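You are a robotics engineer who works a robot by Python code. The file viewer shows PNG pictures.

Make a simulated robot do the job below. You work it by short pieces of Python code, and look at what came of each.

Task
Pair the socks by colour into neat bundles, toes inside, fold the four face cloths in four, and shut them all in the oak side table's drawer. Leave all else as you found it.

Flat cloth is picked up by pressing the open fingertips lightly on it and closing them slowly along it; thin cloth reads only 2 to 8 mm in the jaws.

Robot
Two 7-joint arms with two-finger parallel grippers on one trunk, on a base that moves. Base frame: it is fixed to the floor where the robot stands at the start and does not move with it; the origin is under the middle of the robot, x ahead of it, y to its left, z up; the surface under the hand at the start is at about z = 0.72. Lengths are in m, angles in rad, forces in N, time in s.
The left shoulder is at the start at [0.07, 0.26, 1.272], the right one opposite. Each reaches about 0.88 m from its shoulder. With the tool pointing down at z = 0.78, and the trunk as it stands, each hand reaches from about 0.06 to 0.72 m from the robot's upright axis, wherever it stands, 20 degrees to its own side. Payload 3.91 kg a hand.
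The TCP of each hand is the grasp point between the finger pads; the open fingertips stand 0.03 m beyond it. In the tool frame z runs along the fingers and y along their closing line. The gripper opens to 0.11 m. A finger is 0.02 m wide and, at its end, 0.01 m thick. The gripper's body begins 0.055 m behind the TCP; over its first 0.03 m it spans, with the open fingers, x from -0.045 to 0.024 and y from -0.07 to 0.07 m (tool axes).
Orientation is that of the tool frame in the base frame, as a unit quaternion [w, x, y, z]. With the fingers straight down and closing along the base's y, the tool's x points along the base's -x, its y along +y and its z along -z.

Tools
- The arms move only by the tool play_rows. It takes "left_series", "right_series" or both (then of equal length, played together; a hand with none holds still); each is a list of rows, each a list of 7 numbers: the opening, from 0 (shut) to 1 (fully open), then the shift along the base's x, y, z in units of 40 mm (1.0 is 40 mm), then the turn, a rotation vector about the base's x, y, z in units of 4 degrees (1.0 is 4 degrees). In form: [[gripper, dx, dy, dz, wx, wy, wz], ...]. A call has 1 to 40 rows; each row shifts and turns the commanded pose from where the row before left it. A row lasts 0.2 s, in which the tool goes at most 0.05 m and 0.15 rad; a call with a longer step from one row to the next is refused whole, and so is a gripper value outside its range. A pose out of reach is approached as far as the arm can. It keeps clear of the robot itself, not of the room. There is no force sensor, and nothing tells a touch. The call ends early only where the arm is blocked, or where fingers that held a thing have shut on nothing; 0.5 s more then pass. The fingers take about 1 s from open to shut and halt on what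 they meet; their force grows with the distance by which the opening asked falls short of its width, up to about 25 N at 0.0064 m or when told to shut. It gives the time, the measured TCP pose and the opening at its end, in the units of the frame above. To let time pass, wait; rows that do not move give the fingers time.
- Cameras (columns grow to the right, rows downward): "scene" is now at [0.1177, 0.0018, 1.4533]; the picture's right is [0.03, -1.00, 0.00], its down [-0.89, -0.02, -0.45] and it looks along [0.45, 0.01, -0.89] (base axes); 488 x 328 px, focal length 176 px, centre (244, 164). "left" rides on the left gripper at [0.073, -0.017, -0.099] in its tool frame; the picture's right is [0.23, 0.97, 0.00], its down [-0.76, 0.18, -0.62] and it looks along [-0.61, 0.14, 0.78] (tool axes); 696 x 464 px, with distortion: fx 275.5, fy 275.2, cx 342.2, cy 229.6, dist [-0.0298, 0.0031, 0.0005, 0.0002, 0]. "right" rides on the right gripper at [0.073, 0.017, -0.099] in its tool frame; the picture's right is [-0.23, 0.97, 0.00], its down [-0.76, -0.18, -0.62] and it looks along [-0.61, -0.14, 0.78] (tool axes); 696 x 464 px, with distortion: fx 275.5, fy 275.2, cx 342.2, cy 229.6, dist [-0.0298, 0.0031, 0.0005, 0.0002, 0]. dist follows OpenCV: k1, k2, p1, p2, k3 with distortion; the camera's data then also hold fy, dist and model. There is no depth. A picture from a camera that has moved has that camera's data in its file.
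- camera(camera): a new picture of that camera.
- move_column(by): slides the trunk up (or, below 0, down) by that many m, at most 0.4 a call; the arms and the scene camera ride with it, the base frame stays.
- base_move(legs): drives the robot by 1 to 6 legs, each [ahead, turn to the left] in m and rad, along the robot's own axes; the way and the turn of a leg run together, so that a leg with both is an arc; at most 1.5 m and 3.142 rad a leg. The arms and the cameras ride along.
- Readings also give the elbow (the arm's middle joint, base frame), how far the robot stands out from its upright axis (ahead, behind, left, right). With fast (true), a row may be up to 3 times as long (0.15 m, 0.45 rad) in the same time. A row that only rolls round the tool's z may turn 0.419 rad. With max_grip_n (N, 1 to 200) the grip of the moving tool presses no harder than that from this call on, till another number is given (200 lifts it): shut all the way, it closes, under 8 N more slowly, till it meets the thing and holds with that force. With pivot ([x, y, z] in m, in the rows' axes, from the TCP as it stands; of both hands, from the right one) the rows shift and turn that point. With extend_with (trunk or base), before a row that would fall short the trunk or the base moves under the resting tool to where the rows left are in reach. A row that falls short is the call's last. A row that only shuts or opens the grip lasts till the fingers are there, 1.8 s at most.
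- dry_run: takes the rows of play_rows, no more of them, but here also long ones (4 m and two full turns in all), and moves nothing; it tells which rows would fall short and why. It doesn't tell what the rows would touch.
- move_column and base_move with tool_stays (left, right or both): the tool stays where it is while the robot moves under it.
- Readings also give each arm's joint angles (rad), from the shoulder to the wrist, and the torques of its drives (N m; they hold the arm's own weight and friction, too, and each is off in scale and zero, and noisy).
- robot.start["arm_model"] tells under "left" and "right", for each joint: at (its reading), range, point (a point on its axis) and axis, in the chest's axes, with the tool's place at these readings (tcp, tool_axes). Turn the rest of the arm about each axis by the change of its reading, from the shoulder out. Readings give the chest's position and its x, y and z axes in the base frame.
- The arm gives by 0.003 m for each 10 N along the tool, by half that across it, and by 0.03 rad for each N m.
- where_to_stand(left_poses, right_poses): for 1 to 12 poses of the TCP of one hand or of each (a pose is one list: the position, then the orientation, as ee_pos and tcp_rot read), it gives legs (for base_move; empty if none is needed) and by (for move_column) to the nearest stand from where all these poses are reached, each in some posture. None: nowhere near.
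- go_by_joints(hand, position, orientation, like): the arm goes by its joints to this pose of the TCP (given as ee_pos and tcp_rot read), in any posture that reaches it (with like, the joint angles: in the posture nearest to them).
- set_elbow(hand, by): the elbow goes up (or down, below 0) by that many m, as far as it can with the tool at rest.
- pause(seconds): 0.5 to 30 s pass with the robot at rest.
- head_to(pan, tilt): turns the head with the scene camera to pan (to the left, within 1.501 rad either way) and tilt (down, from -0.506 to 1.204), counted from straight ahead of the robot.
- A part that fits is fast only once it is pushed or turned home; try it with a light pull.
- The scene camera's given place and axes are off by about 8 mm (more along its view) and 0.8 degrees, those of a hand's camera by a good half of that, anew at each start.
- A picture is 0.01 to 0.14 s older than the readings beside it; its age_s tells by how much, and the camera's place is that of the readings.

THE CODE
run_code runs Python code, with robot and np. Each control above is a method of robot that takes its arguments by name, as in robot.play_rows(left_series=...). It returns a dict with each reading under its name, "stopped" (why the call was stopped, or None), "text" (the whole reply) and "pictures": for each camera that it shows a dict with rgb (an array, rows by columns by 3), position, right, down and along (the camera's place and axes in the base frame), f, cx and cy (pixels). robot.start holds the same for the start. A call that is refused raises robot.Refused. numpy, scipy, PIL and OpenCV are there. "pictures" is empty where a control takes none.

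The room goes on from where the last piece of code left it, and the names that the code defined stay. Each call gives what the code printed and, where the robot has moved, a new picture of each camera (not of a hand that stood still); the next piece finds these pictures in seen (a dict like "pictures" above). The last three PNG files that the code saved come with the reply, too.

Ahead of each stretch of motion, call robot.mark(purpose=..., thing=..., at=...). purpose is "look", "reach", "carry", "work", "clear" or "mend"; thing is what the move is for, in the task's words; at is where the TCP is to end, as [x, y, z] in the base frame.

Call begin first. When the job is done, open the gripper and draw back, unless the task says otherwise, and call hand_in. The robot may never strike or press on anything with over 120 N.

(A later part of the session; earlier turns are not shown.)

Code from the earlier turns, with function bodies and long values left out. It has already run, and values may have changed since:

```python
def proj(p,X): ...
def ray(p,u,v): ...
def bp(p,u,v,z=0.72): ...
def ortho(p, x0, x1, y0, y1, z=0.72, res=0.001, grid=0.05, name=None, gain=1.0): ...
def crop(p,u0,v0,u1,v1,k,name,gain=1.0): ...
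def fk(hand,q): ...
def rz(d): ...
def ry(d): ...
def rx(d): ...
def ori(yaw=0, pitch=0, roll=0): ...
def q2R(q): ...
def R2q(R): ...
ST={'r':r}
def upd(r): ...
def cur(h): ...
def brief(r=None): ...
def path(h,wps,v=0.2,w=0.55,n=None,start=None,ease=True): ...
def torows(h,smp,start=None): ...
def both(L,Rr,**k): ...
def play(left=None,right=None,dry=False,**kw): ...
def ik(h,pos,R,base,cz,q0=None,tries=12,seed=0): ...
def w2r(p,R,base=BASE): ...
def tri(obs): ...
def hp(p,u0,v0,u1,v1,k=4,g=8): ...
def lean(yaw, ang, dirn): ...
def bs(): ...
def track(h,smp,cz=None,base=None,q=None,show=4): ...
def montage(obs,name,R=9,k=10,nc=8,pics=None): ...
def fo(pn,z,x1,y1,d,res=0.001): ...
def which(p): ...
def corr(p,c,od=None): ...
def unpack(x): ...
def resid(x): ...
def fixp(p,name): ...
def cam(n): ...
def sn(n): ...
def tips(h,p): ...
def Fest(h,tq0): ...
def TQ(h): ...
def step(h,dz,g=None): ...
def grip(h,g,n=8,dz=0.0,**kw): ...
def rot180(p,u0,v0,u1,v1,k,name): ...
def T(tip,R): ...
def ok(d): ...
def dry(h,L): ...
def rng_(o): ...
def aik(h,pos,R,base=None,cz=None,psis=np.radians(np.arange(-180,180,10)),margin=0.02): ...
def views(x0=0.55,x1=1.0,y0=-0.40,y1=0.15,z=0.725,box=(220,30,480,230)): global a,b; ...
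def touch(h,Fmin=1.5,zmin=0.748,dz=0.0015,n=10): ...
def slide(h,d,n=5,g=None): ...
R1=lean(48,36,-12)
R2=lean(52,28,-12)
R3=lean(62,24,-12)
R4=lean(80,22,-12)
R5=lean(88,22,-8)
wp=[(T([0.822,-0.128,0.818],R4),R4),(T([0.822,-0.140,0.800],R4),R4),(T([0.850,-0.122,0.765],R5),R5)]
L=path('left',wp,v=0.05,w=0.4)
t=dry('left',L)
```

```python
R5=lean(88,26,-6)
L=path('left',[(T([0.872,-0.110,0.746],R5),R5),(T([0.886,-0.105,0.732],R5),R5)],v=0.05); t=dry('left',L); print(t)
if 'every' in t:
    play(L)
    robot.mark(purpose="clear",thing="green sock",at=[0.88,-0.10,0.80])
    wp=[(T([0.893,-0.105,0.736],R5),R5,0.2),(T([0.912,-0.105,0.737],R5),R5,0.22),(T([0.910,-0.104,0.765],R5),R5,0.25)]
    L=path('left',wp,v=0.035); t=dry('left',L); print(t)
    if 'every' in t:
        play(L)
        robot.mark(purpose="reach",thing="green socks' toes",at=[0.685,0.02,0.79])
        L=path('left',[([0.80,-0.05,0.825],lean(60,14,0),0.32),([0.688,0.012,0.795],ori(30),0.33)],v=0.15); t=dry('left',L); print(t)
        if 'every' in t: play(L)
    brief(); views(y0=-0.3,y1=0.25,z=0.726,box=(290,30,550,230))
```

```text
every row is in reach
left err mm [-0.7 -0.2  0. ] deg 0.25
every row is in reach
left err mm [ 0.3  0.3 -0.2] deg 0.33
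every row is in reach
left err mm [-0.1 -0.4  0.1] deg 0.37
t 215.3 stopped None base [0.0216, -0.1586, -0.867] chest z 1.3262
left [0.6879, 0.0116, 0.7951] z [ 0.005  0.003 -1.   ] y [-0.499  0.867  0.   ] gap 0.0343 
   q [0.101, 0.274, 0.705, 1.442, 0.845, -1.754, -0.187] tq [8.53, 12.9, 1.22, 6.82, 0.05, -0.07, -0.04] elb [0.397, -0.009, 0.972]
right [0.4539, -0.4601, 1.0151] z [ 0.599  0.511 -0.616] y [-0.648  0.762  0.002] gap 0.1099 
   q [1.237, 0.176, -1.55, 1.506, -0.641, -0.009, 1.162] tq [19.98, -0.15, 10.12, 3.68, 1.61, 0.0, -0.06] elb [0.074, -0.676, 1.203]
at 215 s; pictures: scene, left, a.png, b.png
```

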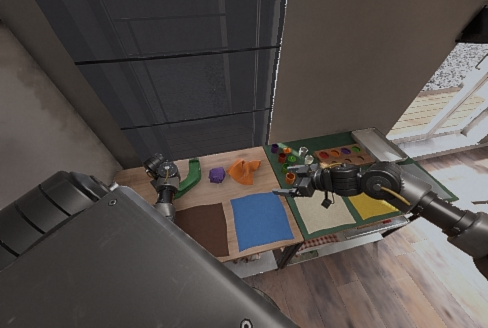

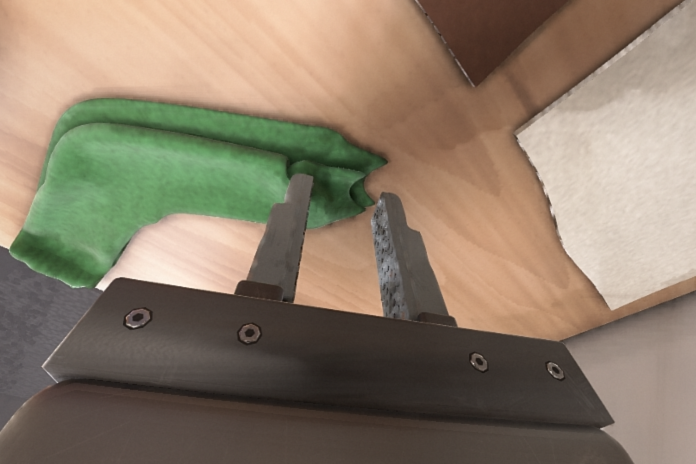

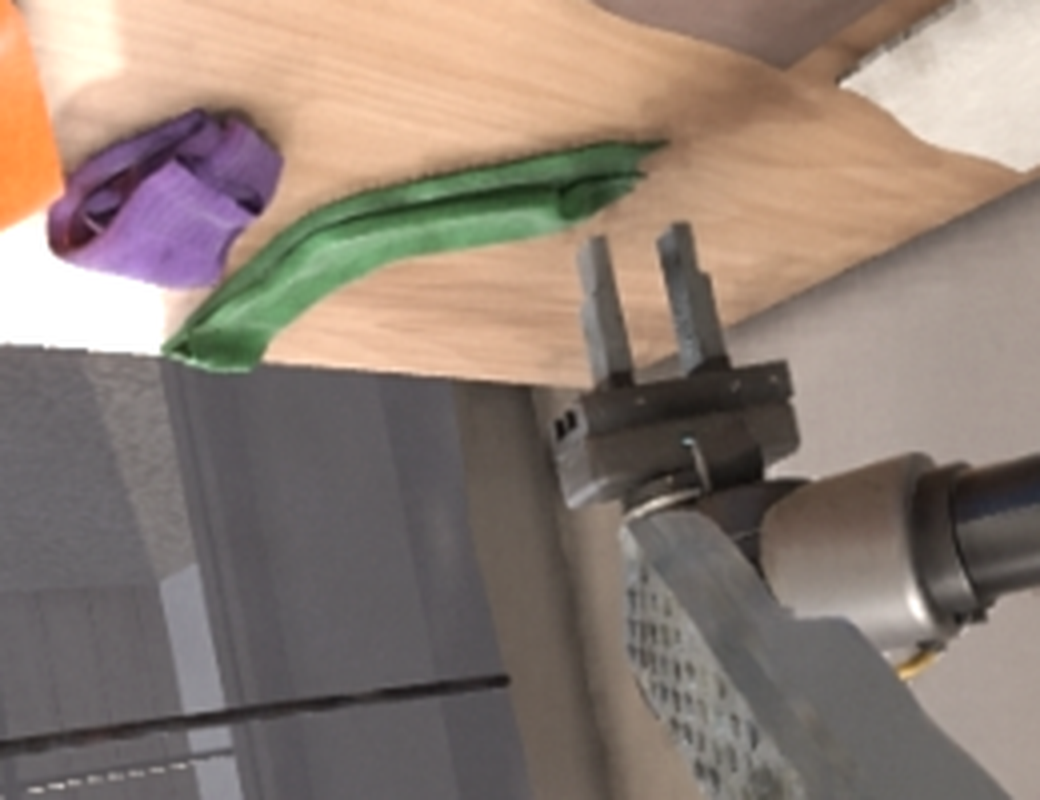

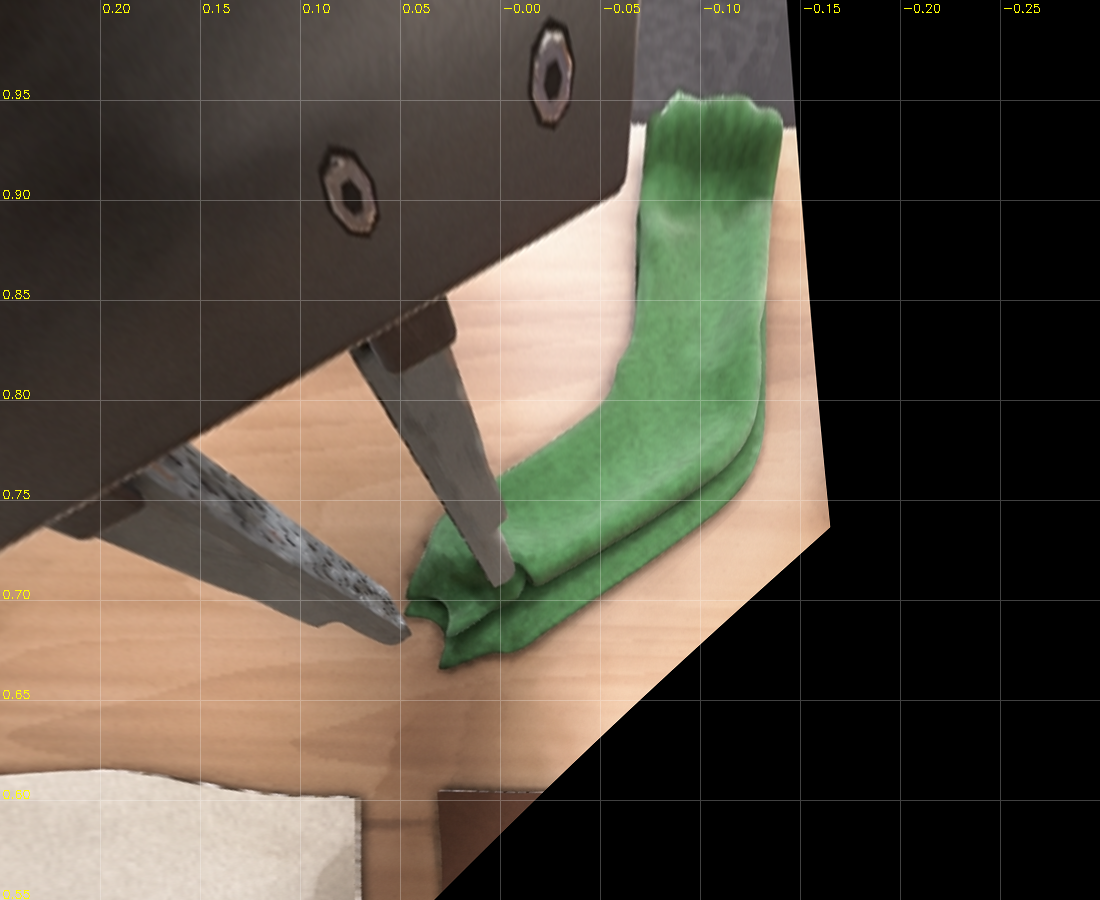

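```python
Rt=ori(32)
L=path('left',[([0.701,0.008,0.772],Rt,0.34),([0.702,0.007,0.758],Rt,0.34)],v=0.06); t=dry('left',L); print(t)
if 'every' in t:
    play(L); tq0=touch('left',Fmin=2.5); brief(); views(y0=-0.3,y1=0.25,z=0.726,box=(290,30,550,230))
```

```text
every row is in reach
left err mm [ 0.4 -0.6  0.1] deg 0.17
touch [(np.float64(0.7572), 1.1), (np.float64(0.7564), 2.8)]
t 217.7 stopped None base [0.0216, -0.1586, -0.867] chest z 1.3263
left [0.7023, 0.0066, 0.7564] z [ 0.001 -0.004 -1.   ] y [-0.531  0.848 -0.004] gap 0.0373 
   q [0.22, 0.241, 0.831, 1.248, 0.787, -1.571, -0.22] tq [8.75, 11.05, -0.14, 6.05, -0.09, -0.01, -0.08] elb [0.415, -0.045, 0.977]
right [0.4538, -0.46, 1.0151] z [ 0.599  0.512 -0.616] y [-0.65   0.76   0.001] gap 0.1099 
   q [1.237, 0.176, -1.55, 1.506, -0.641, -0.009, 1.162] tq [19.57, -0.19, 10.14, 3.68, 1.62, 0.04, -0.04] elb [0.074, -0.676, 1.203]
at 218 s; pictures: scene, left, a.png, b.png
```

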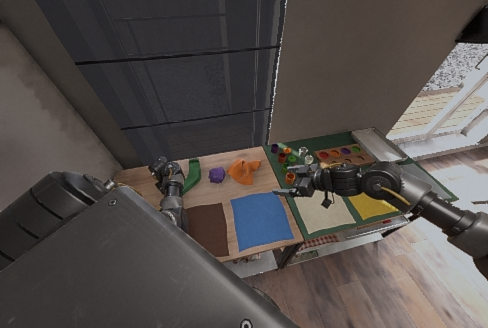

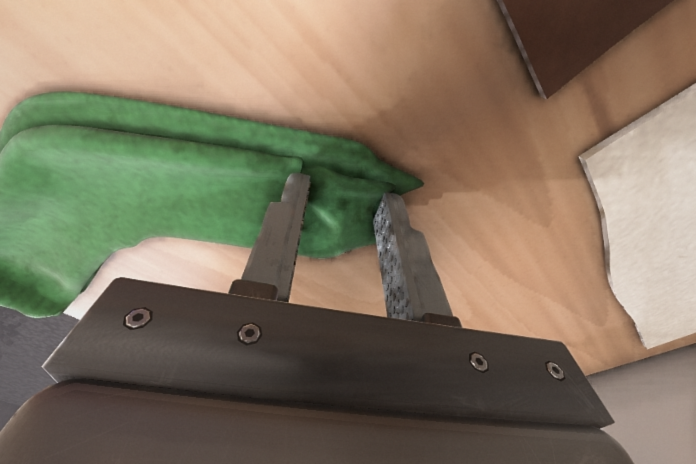

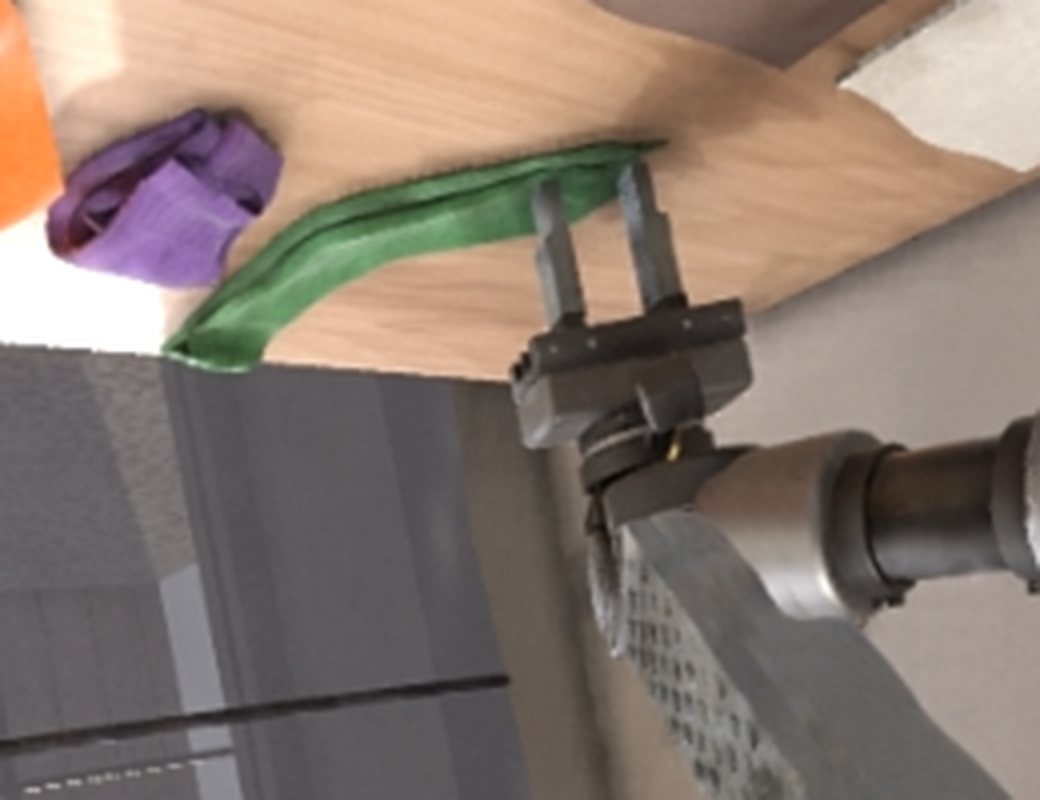

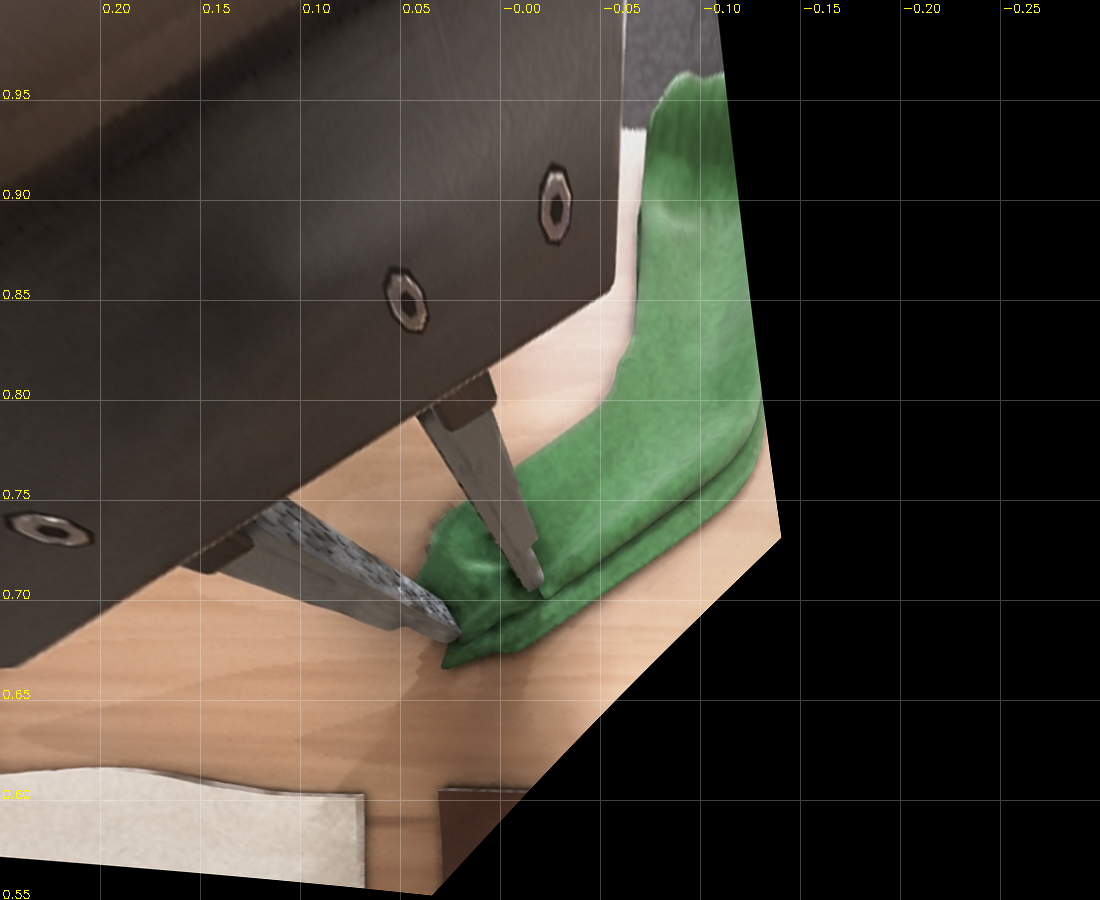

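```python
robot.mark(purpose="work",thing="green socks' toes",at=[0.672,0.034,0.755])
step('left',-0.0012)
slide('left',[-0.030,0.027,0],n=5)
grip('left',0,n=6); brief(); views(y0=-0.3,y1=0.25,z=0.726,box=(290,30,550,230))
```

```text
t 222.0 stopped None base [0.0216, -0.1586, -0.867] chest z 1.3263
left [0.6725, 0.0337, 0.7558] z [ 0.004 -0.005 -1.   ] y [-0.531  0.848 -0.006] gap 0.0035 
   q [0.138, 0.204, 0.883, 1.356, 0.785, -1.609, -0.262] tq [5.98, 10.67, 0.0, 5.12, 0.04, 0.08, -0.02] elb [0.387, -0.031, 0.967]
right [0.4536, -0.4601, 1.0152] z [ 0.599  0.512 -0.616] y [-0.65   0.76   0.001] gap 0.1099 
   q [1.237, 0.176, -1.55, 1.506, -0.641, -0.009, 1.162] tq [19.74, -0.13, 10.06, 3.73, 1.63, 0.06, -0.04] elb [0.074, -0.676, 1.203]
at 222 s; pictures: scene, left, a.png, b.png
```

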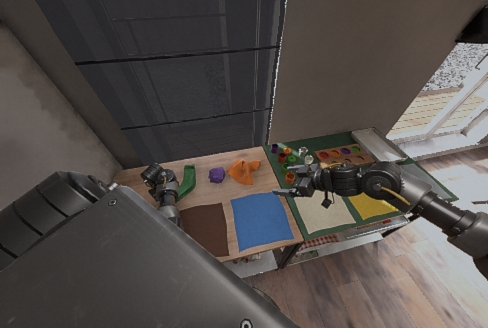

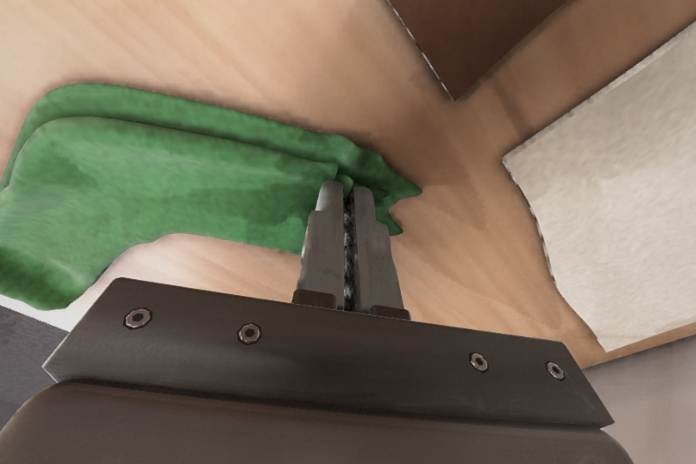

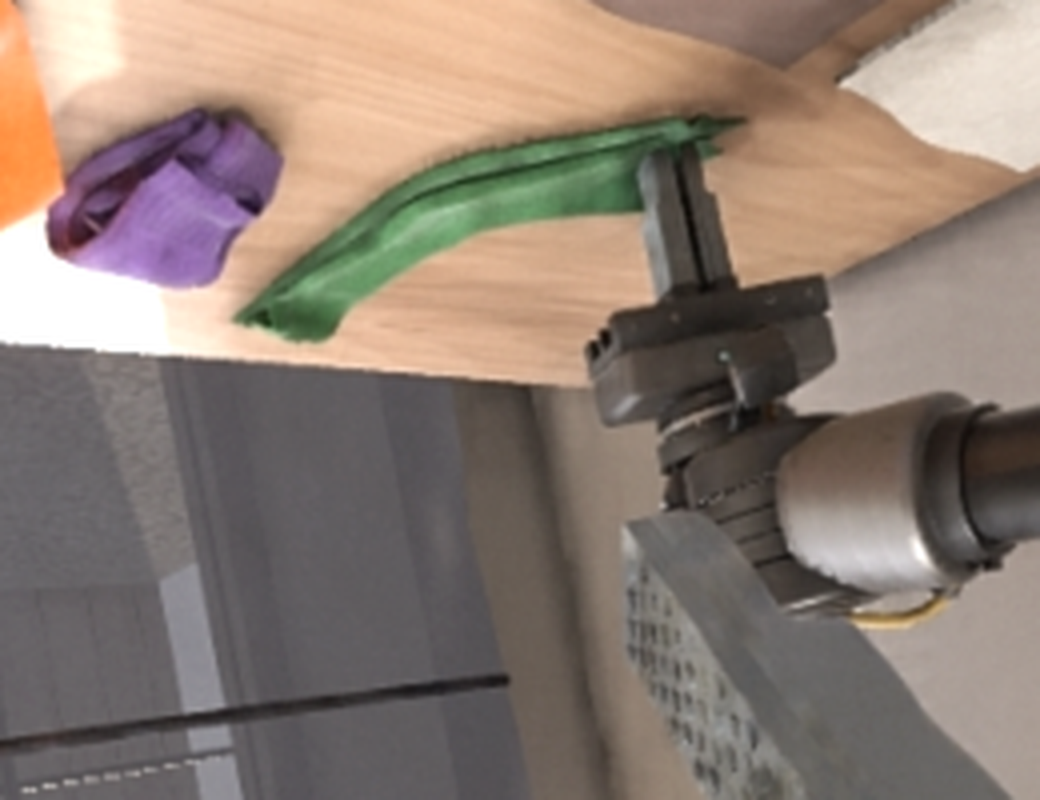

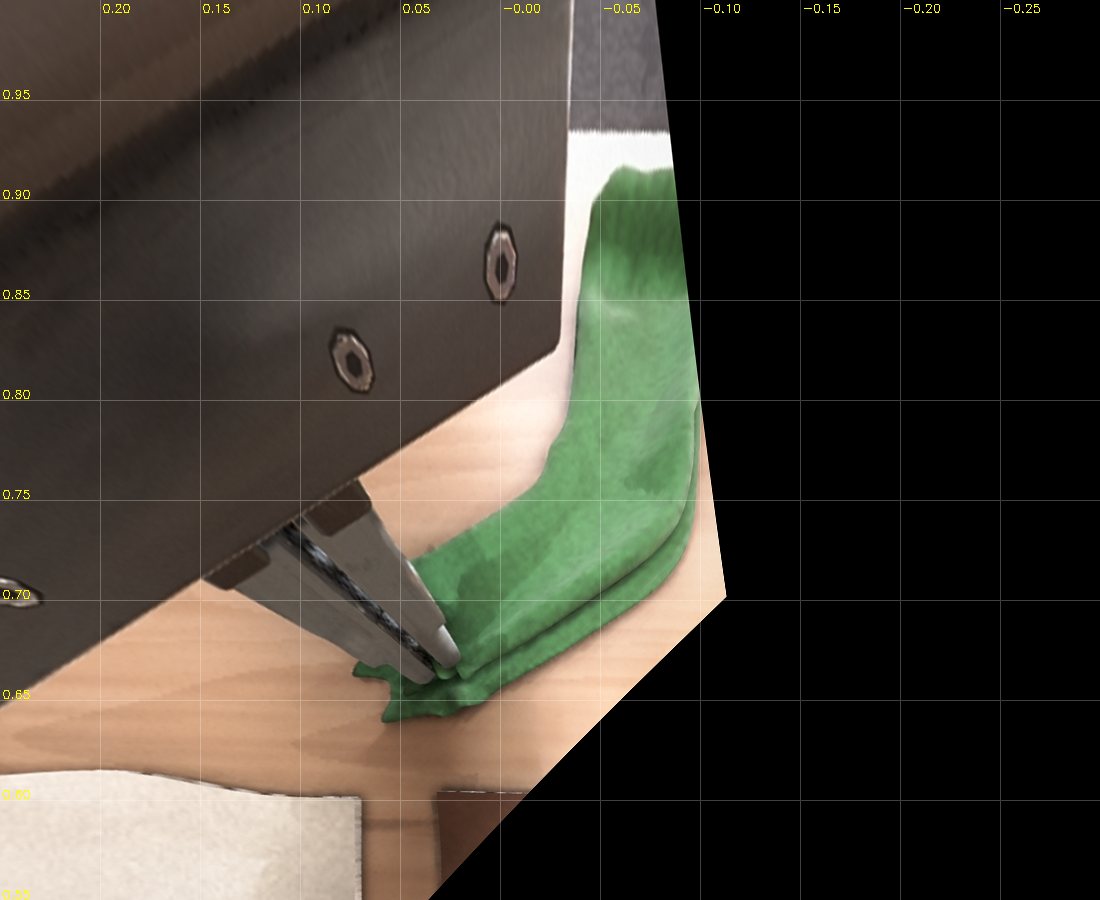

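```python
R_1=ori(38); R_2=lean(48,4,140)
wp=[(T([0.686,0.018,0.760],R_1),R_1),(T([0.718,-0.013,0.785],R_2),R_2)]
L=path('left',wp,v=0.07,w=0.5); t=dry('left',L); print(t)
if 'every' in t:
    play(L); brief(); views(y0=-0.3,y1=0.25,z=0.726,box=(290,30,550,230))
```

```text
every row is in reach
left err mm [-0.6  0.3 -1.9] deg 0.55
t 224.0 stopped None base [0.0216, -0.1586, -0.867] chest z 1.3262
left [0.719, -0.014, 0.813] z [-0.063  0.042 -0.997] y [-0.74   0.668  0.075] gap 0.0035 
   q [0.185, 0.394, 0.511, 1.295, 0.942, -1.841, 0.166] tq [9.83, 13.47, 2.14, 6.94, 0.03, -0.02, -0.11] elb [0.445, -0.007, 0.994]
right [0.454, -0.4601, 1.0151] z [ 0.599  0.511 -0.616] y [-0.648  0.762  0.002] gap 0.1099 
   q [1.237, 0.176, -1.55, 1.506, -0.641, -0.009, 1.162] tq [19.92, -0.31, 10.07, 3.65, 1.65, 0.09, -0.02] elb [0.074, -0.676, 1.203]
at 224 s; pictures: scene, left, a.png, b.png
```

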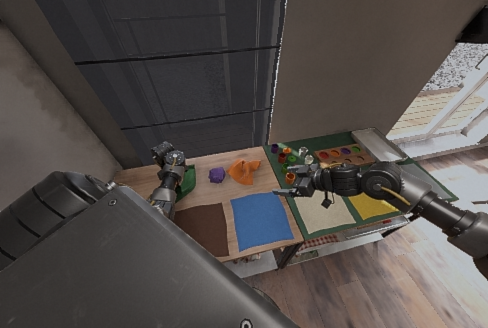

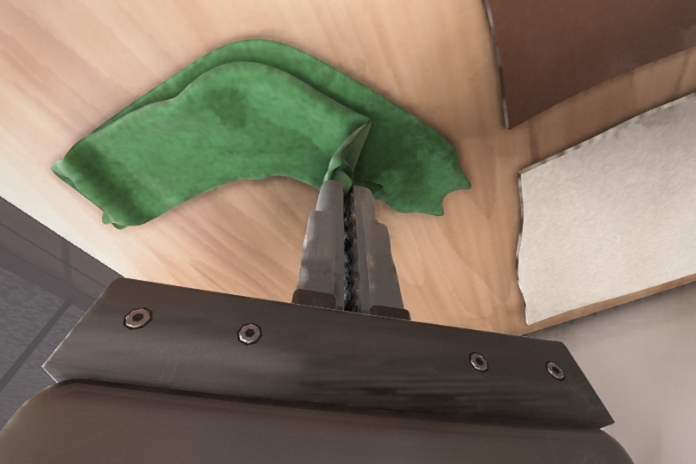

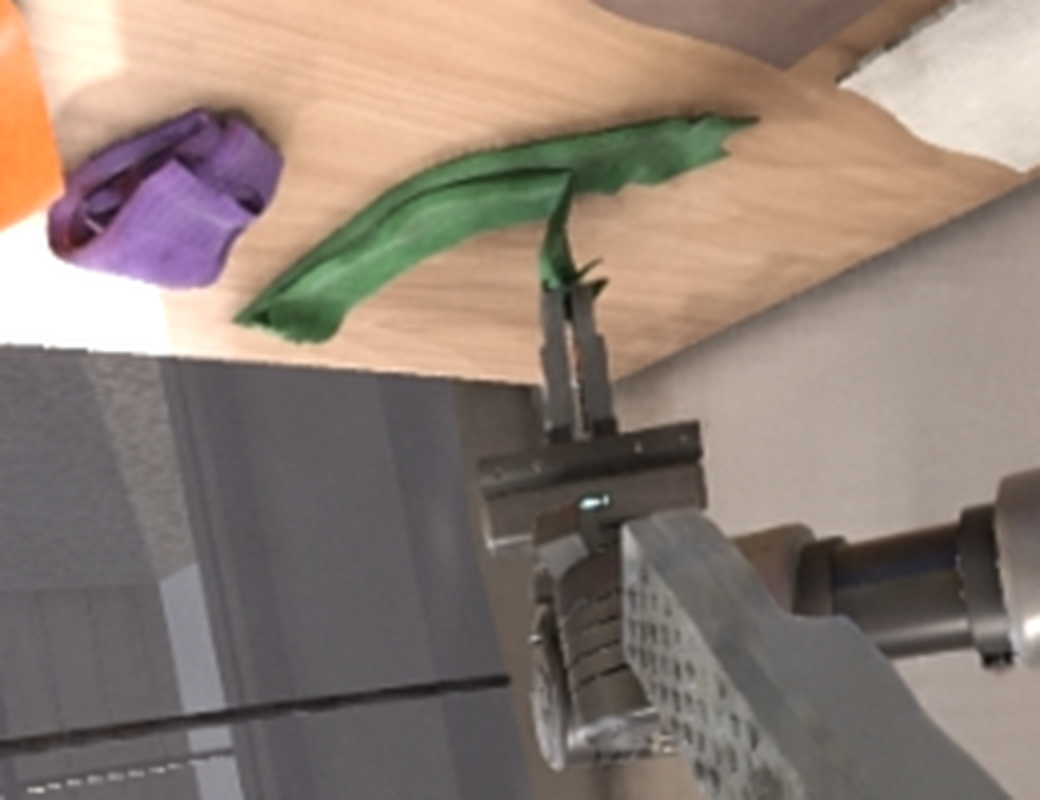

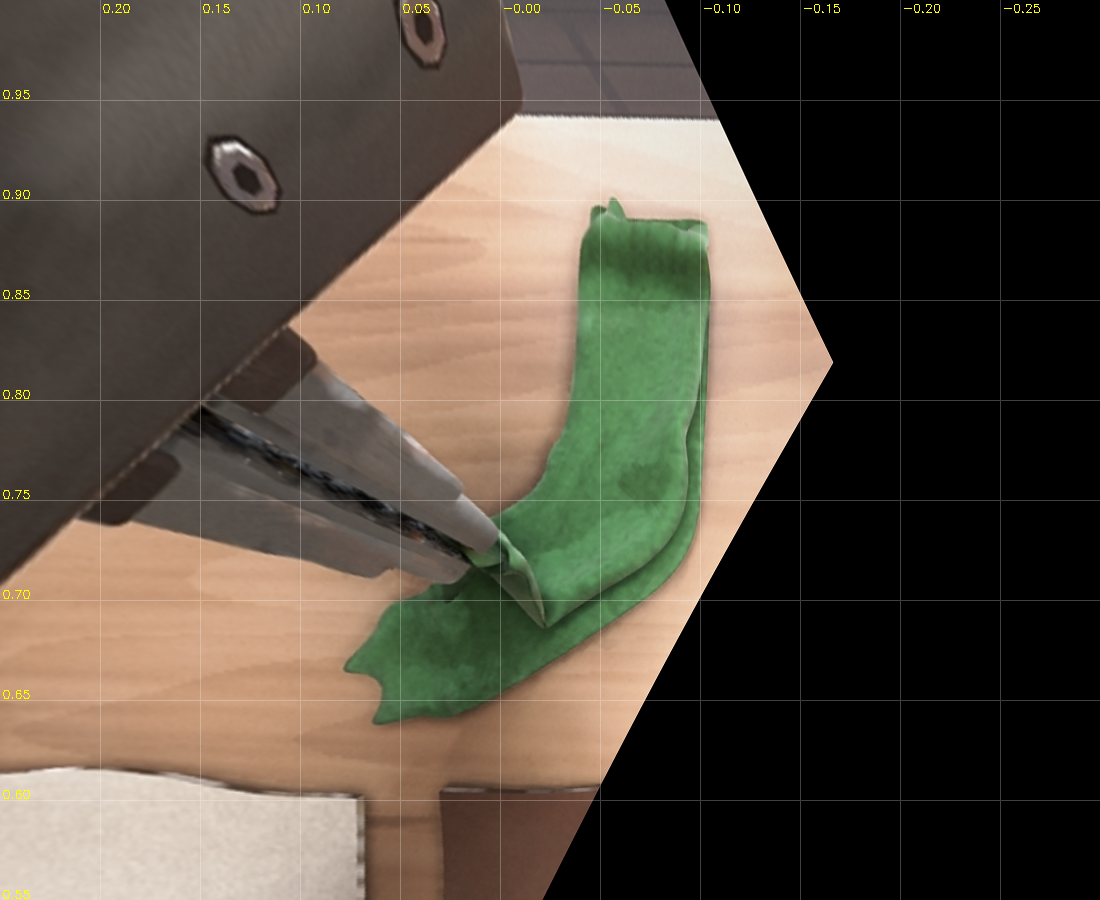

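```python
R_3=lean(58,8,145); Rf=lean(66,10,150)
wp=[(T([0.742,-0.041,0.768],R_3),R_3),(T([0.756,-0.054,0.737],Rf),Rf)]
L=path('left',wp,v=0.06,w=0.5); t=dry('left',L); print(t)
if 'every' in t:
    play(L)
    robot.mark(purpose="clear",thing="green socks' toes",at=[0.78,-0.06,0.80])
    wp=[(T([0.763,-0.057,0.741],Rf),Rf,0.18),(T([0.785,-0.064,0.742],Rf),Rf,0.2),(T([0.786,-0.063,0.772],Rf),Rf,0.25)]
    L=path('left',wp,v=0.04); t=dry('left',L); print(t)
    if 'every' in t:
        play(L)
        robot.mark(purpose="reach",thing="green socks' toes",at=[0.669,0.040,0.753])
        L=path('left',[([0.72,0.0,0.812],ori(45),0.29),([0.669,0.040,0.775],ori(32),0.29)],v=0.13); t=dry('left',L); print(t)
        if 'every' in t: play(L)
    brief(); views(y0=-0.3,y1=0.25,z=0.724,box=(290,30,550,230))
```

```text
every row is in reach
left err mm [ 1.  -0.5  0.4] deg 0.2
every row is in reach
left err mm [-0.2  0.1 -0.3] deg 0.19
every row is in reach
left err mm [-0.5  0.2 -0.4] deg 0.23
t 230.7 stopped None base [0.0216, -0.1586, -0.867] chest z 1.3267
left [0.6685, 0.0402, 0.7746] z [ 0.001 -0.004 -1.   ] y [-0.531  0.848 -0.004] gap 0.0302 
   q [0.089, 0.234, 0.82, 1.421, 0.871, -1.696, -0.283] tq [6.82, 12.85, 0.53, 6.39, 0.1, -0.12, 0.0] elb [0.383, -0.012, 0.967]
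right [0.4541, -0.46, 1.015] z [ 0.599  0.511 -0.616] y [-0.648  0.762  0.002] gap 0.1099 
   q [1.237, 0.176, -1.552, 1.504, -0.641, -0.009, 1.162] tq [19.71, -0.16, 10.13, 3.82, 1.61, 0.05, -0.03] elb [0.074, -0.676, 1.204]
at 231 s; pictures: scene, left, a.png, b.png
```

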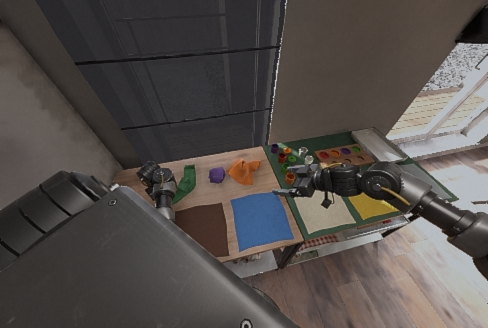

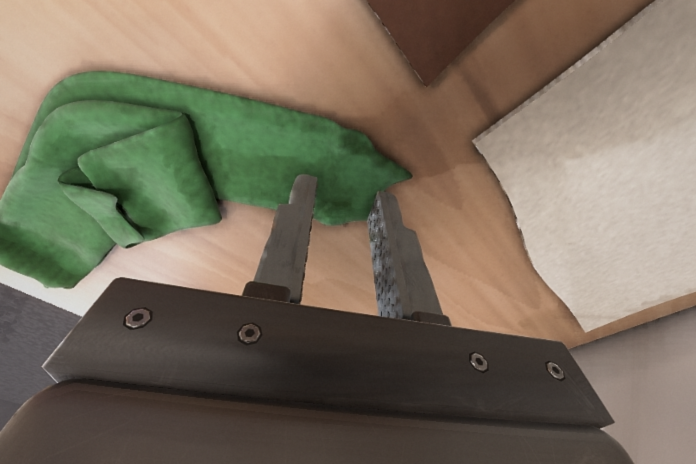

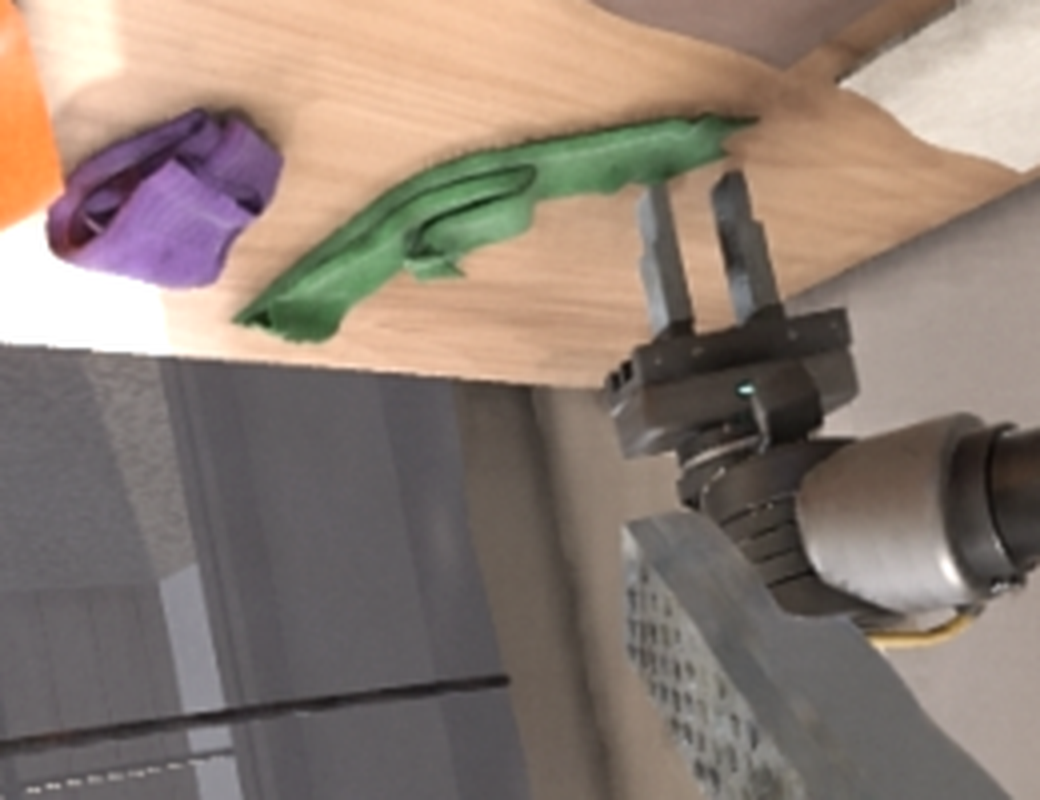

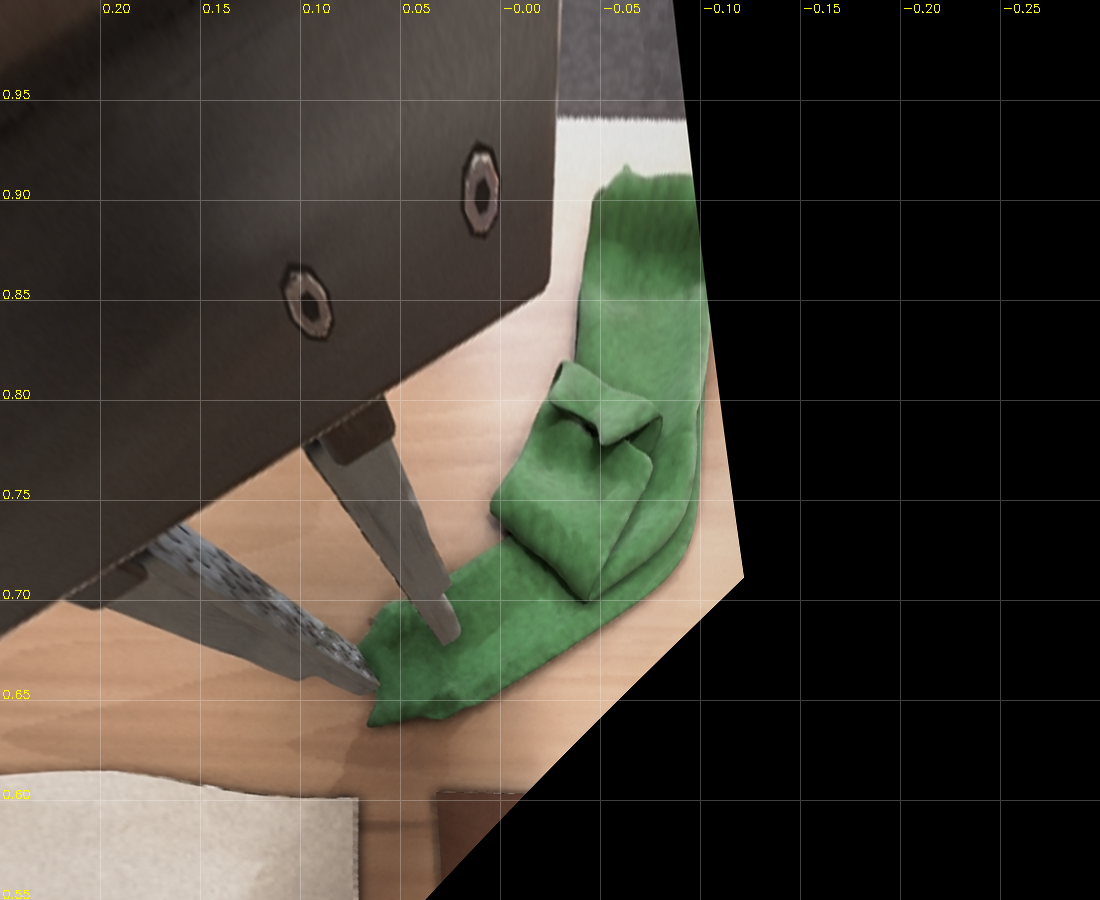

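```python
L=path('left',[([0.668,0.042,0.7545],ori(32),0.29)],v=0.06)
play(L); tq0=touch('left',Fmin=2.0)
robot.mark(purpose="work",thing="green socks' toes",at=[0.745,-0.05,0.77])
grip('left',0,n=5); print(ST['r']['left_finger_gap'])
if ST['r']['left_finger_gap']>0.002:
    wp=[(T([0.682,0.026,0.760],R_1),R_1),(T([0.710,-0.008,0.785],R_2),R_2),(T([0.733,-0.037,0.772],R_3),R_3),(T([0.745,-0.050,0.745],Rf),Rf)]
    L=path('left',wp,v=0.07,w=0.5); t=dry('left',L); print(t)
    if 'every' in t: play(L)
brief(); views(y0=-0.3,y1=0.25,z=0.73,box=(290,30,550,230))
```

```text
left err mm [ 0.5 -0.6 -0.1] deg 0.23
touch [(np.float64(0.7533), -0.7), (np.float64(0.7527), 0.6), (np.float64(0.7523), 4.5)]
0.0035
every row is in reach
left err mm [ 0.5  0.3 -2.4] deg 0.29
t 239.1 stopped None base [0.0216, -0.1586, -0.867] chest z 1.3272
left [0.75, -0.0523, 0.7721] z [-0.152  0.091 -0.984] y [-0.901  0.397  0.176] gap 0.0035 
   q [0.483, 0.387, 0.543, 0.789, 0.976, -1.559, 0.384] tq [15.48, 12.75, 0.13, 6.04, 0.18, -0.01, -0.02] elb [0.504, -0.08, 1.035]
right [0.454, -0.4601, 1.015] z [ 0.599  0.511 -0.616] y [-0.648  0.762  0.002] gap 0.1099 
   q [1.236, 0.176, -1.552, 1.504, -0.639, -0.009, 1.161] tq [19.87, -0.06, 10.21, 3.93, 1.67, 0.06, -0.02] elb [0.074, -0.676, 1.204]
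at 239 s; pictures: scene, left, a.png, b.png
```

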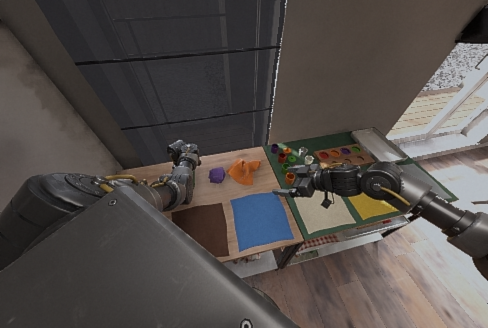

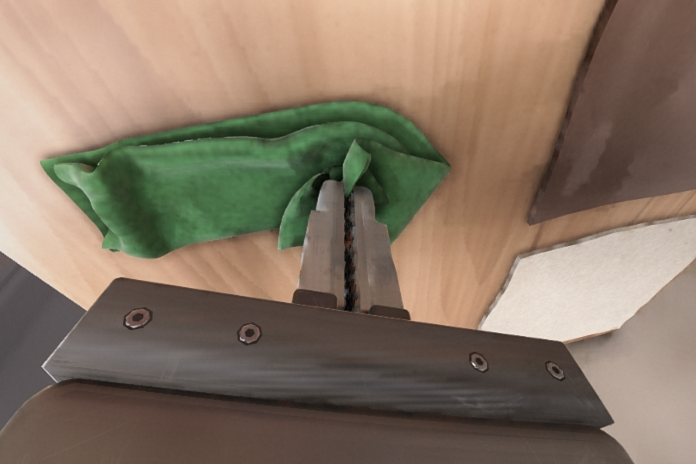

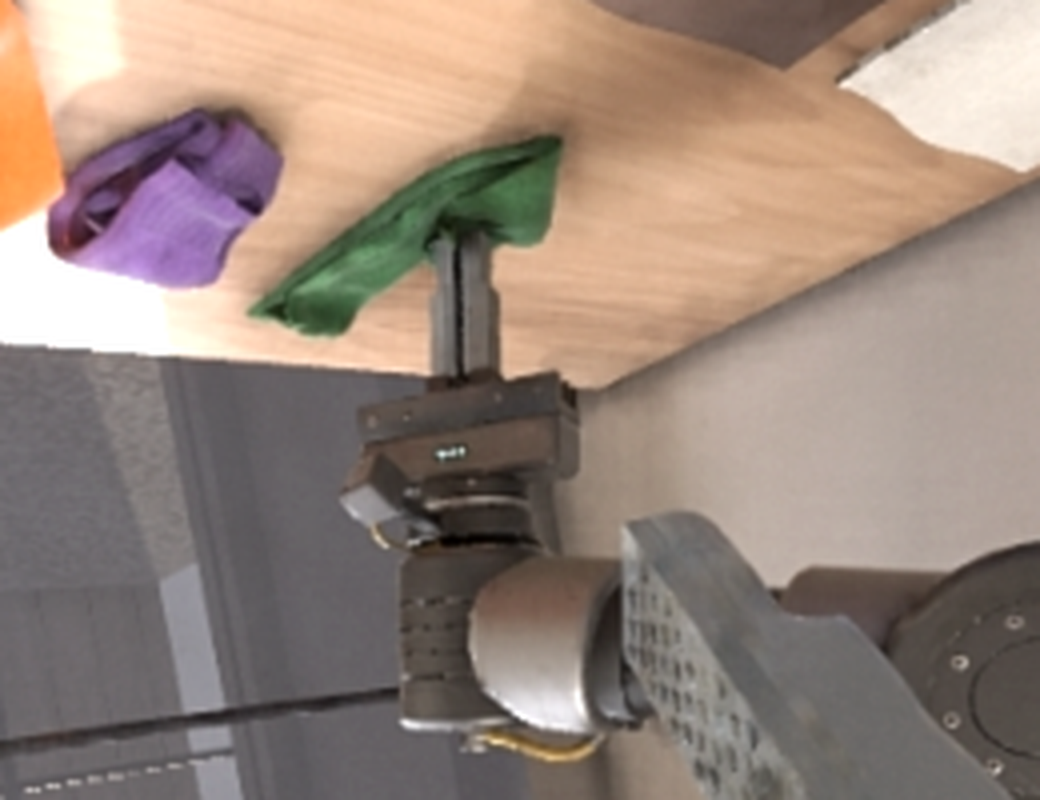

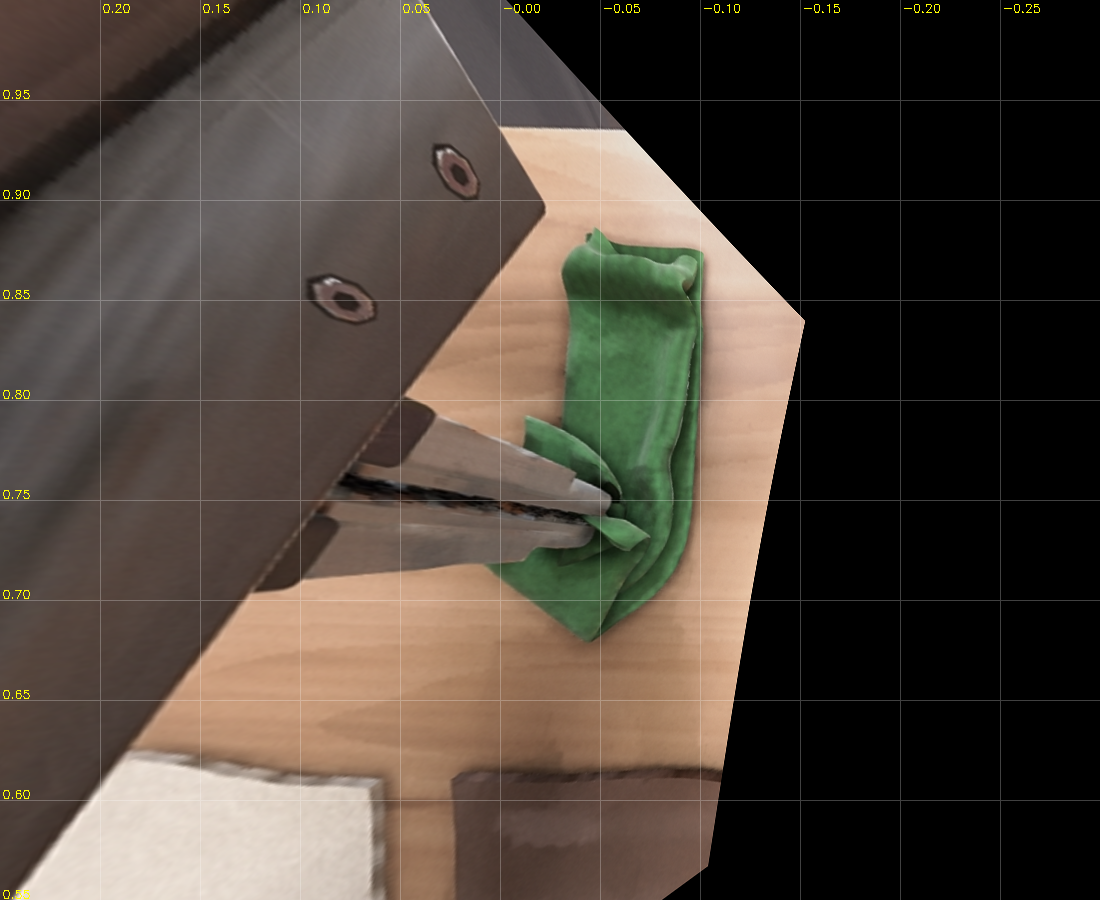

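```python
robot.mark(purpose="clear",thing="green socks' toes",at=[0.77,-0.06,0.80])
wp=[(T([0.751,-0.054,0.744],Rf),Rf,0.17),(T([0.768,-0.062,0.747],Rf),Rf,0.19),(T([0.771,-0.062,0.777],Rf),Rf,0.25)]
L=path('left',wp,v=0.04); play(L)
robot.mark(purpose="reach",thing="green socks' cuffs",at=[0.862,-0.066,0.756])
L=path('left',[([0.80,-0.064,0.84],ori(80),0.33),([0.835,-0.066,0.875],lean(88,6,0),0.35)],v=0.12); t=dry('left',L); print(t)
if 'every' in t:
    play(L); upd(robot.move_column(by=-0.08))
brief(); views(y0=-0.3,y1=0.25,z=0.727,box=(290,60,550,260))
```

```text
left err mm [-0.  -0.2  0.6] deg 0.32
every row is in reach
left err mm [-0.2 -0.1 -0.5] deg 0.2
t 245.3 stopped None base [0.0216, -0.1586, -0.867] chest z 1.2473
left [0.8347, -0.0656, 0.7952] z [ 0.109 -0.003 -0.994] y [-0.993  0.034 -0.109] gap 0.0383 
   q [0.627, 0.445, 0.565, 0.913, 1.161, -1.534, 0.534] tq [17.34, 12.54, -0.61, 6.42, -0.24, 0.16, -0.05] elb [0.542, -0.093, 0.992]
right [0.4536, -0.4596, 0.9361] z [ 0.6    0.51  -0.617] y [-0.647  0.762  0.   ] gap 0.1099 
   q [1.236, 0.176, -1.55, 1.506, -0.641, -0.009, 1.161] tq [19.58, -0.68, 9.71, 3.43, 1.72, 0.11, -0.09] elb [0.074, -0.676, 1.124]
at 245 s; pictures: scene, right, left, a.png, b.png
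```

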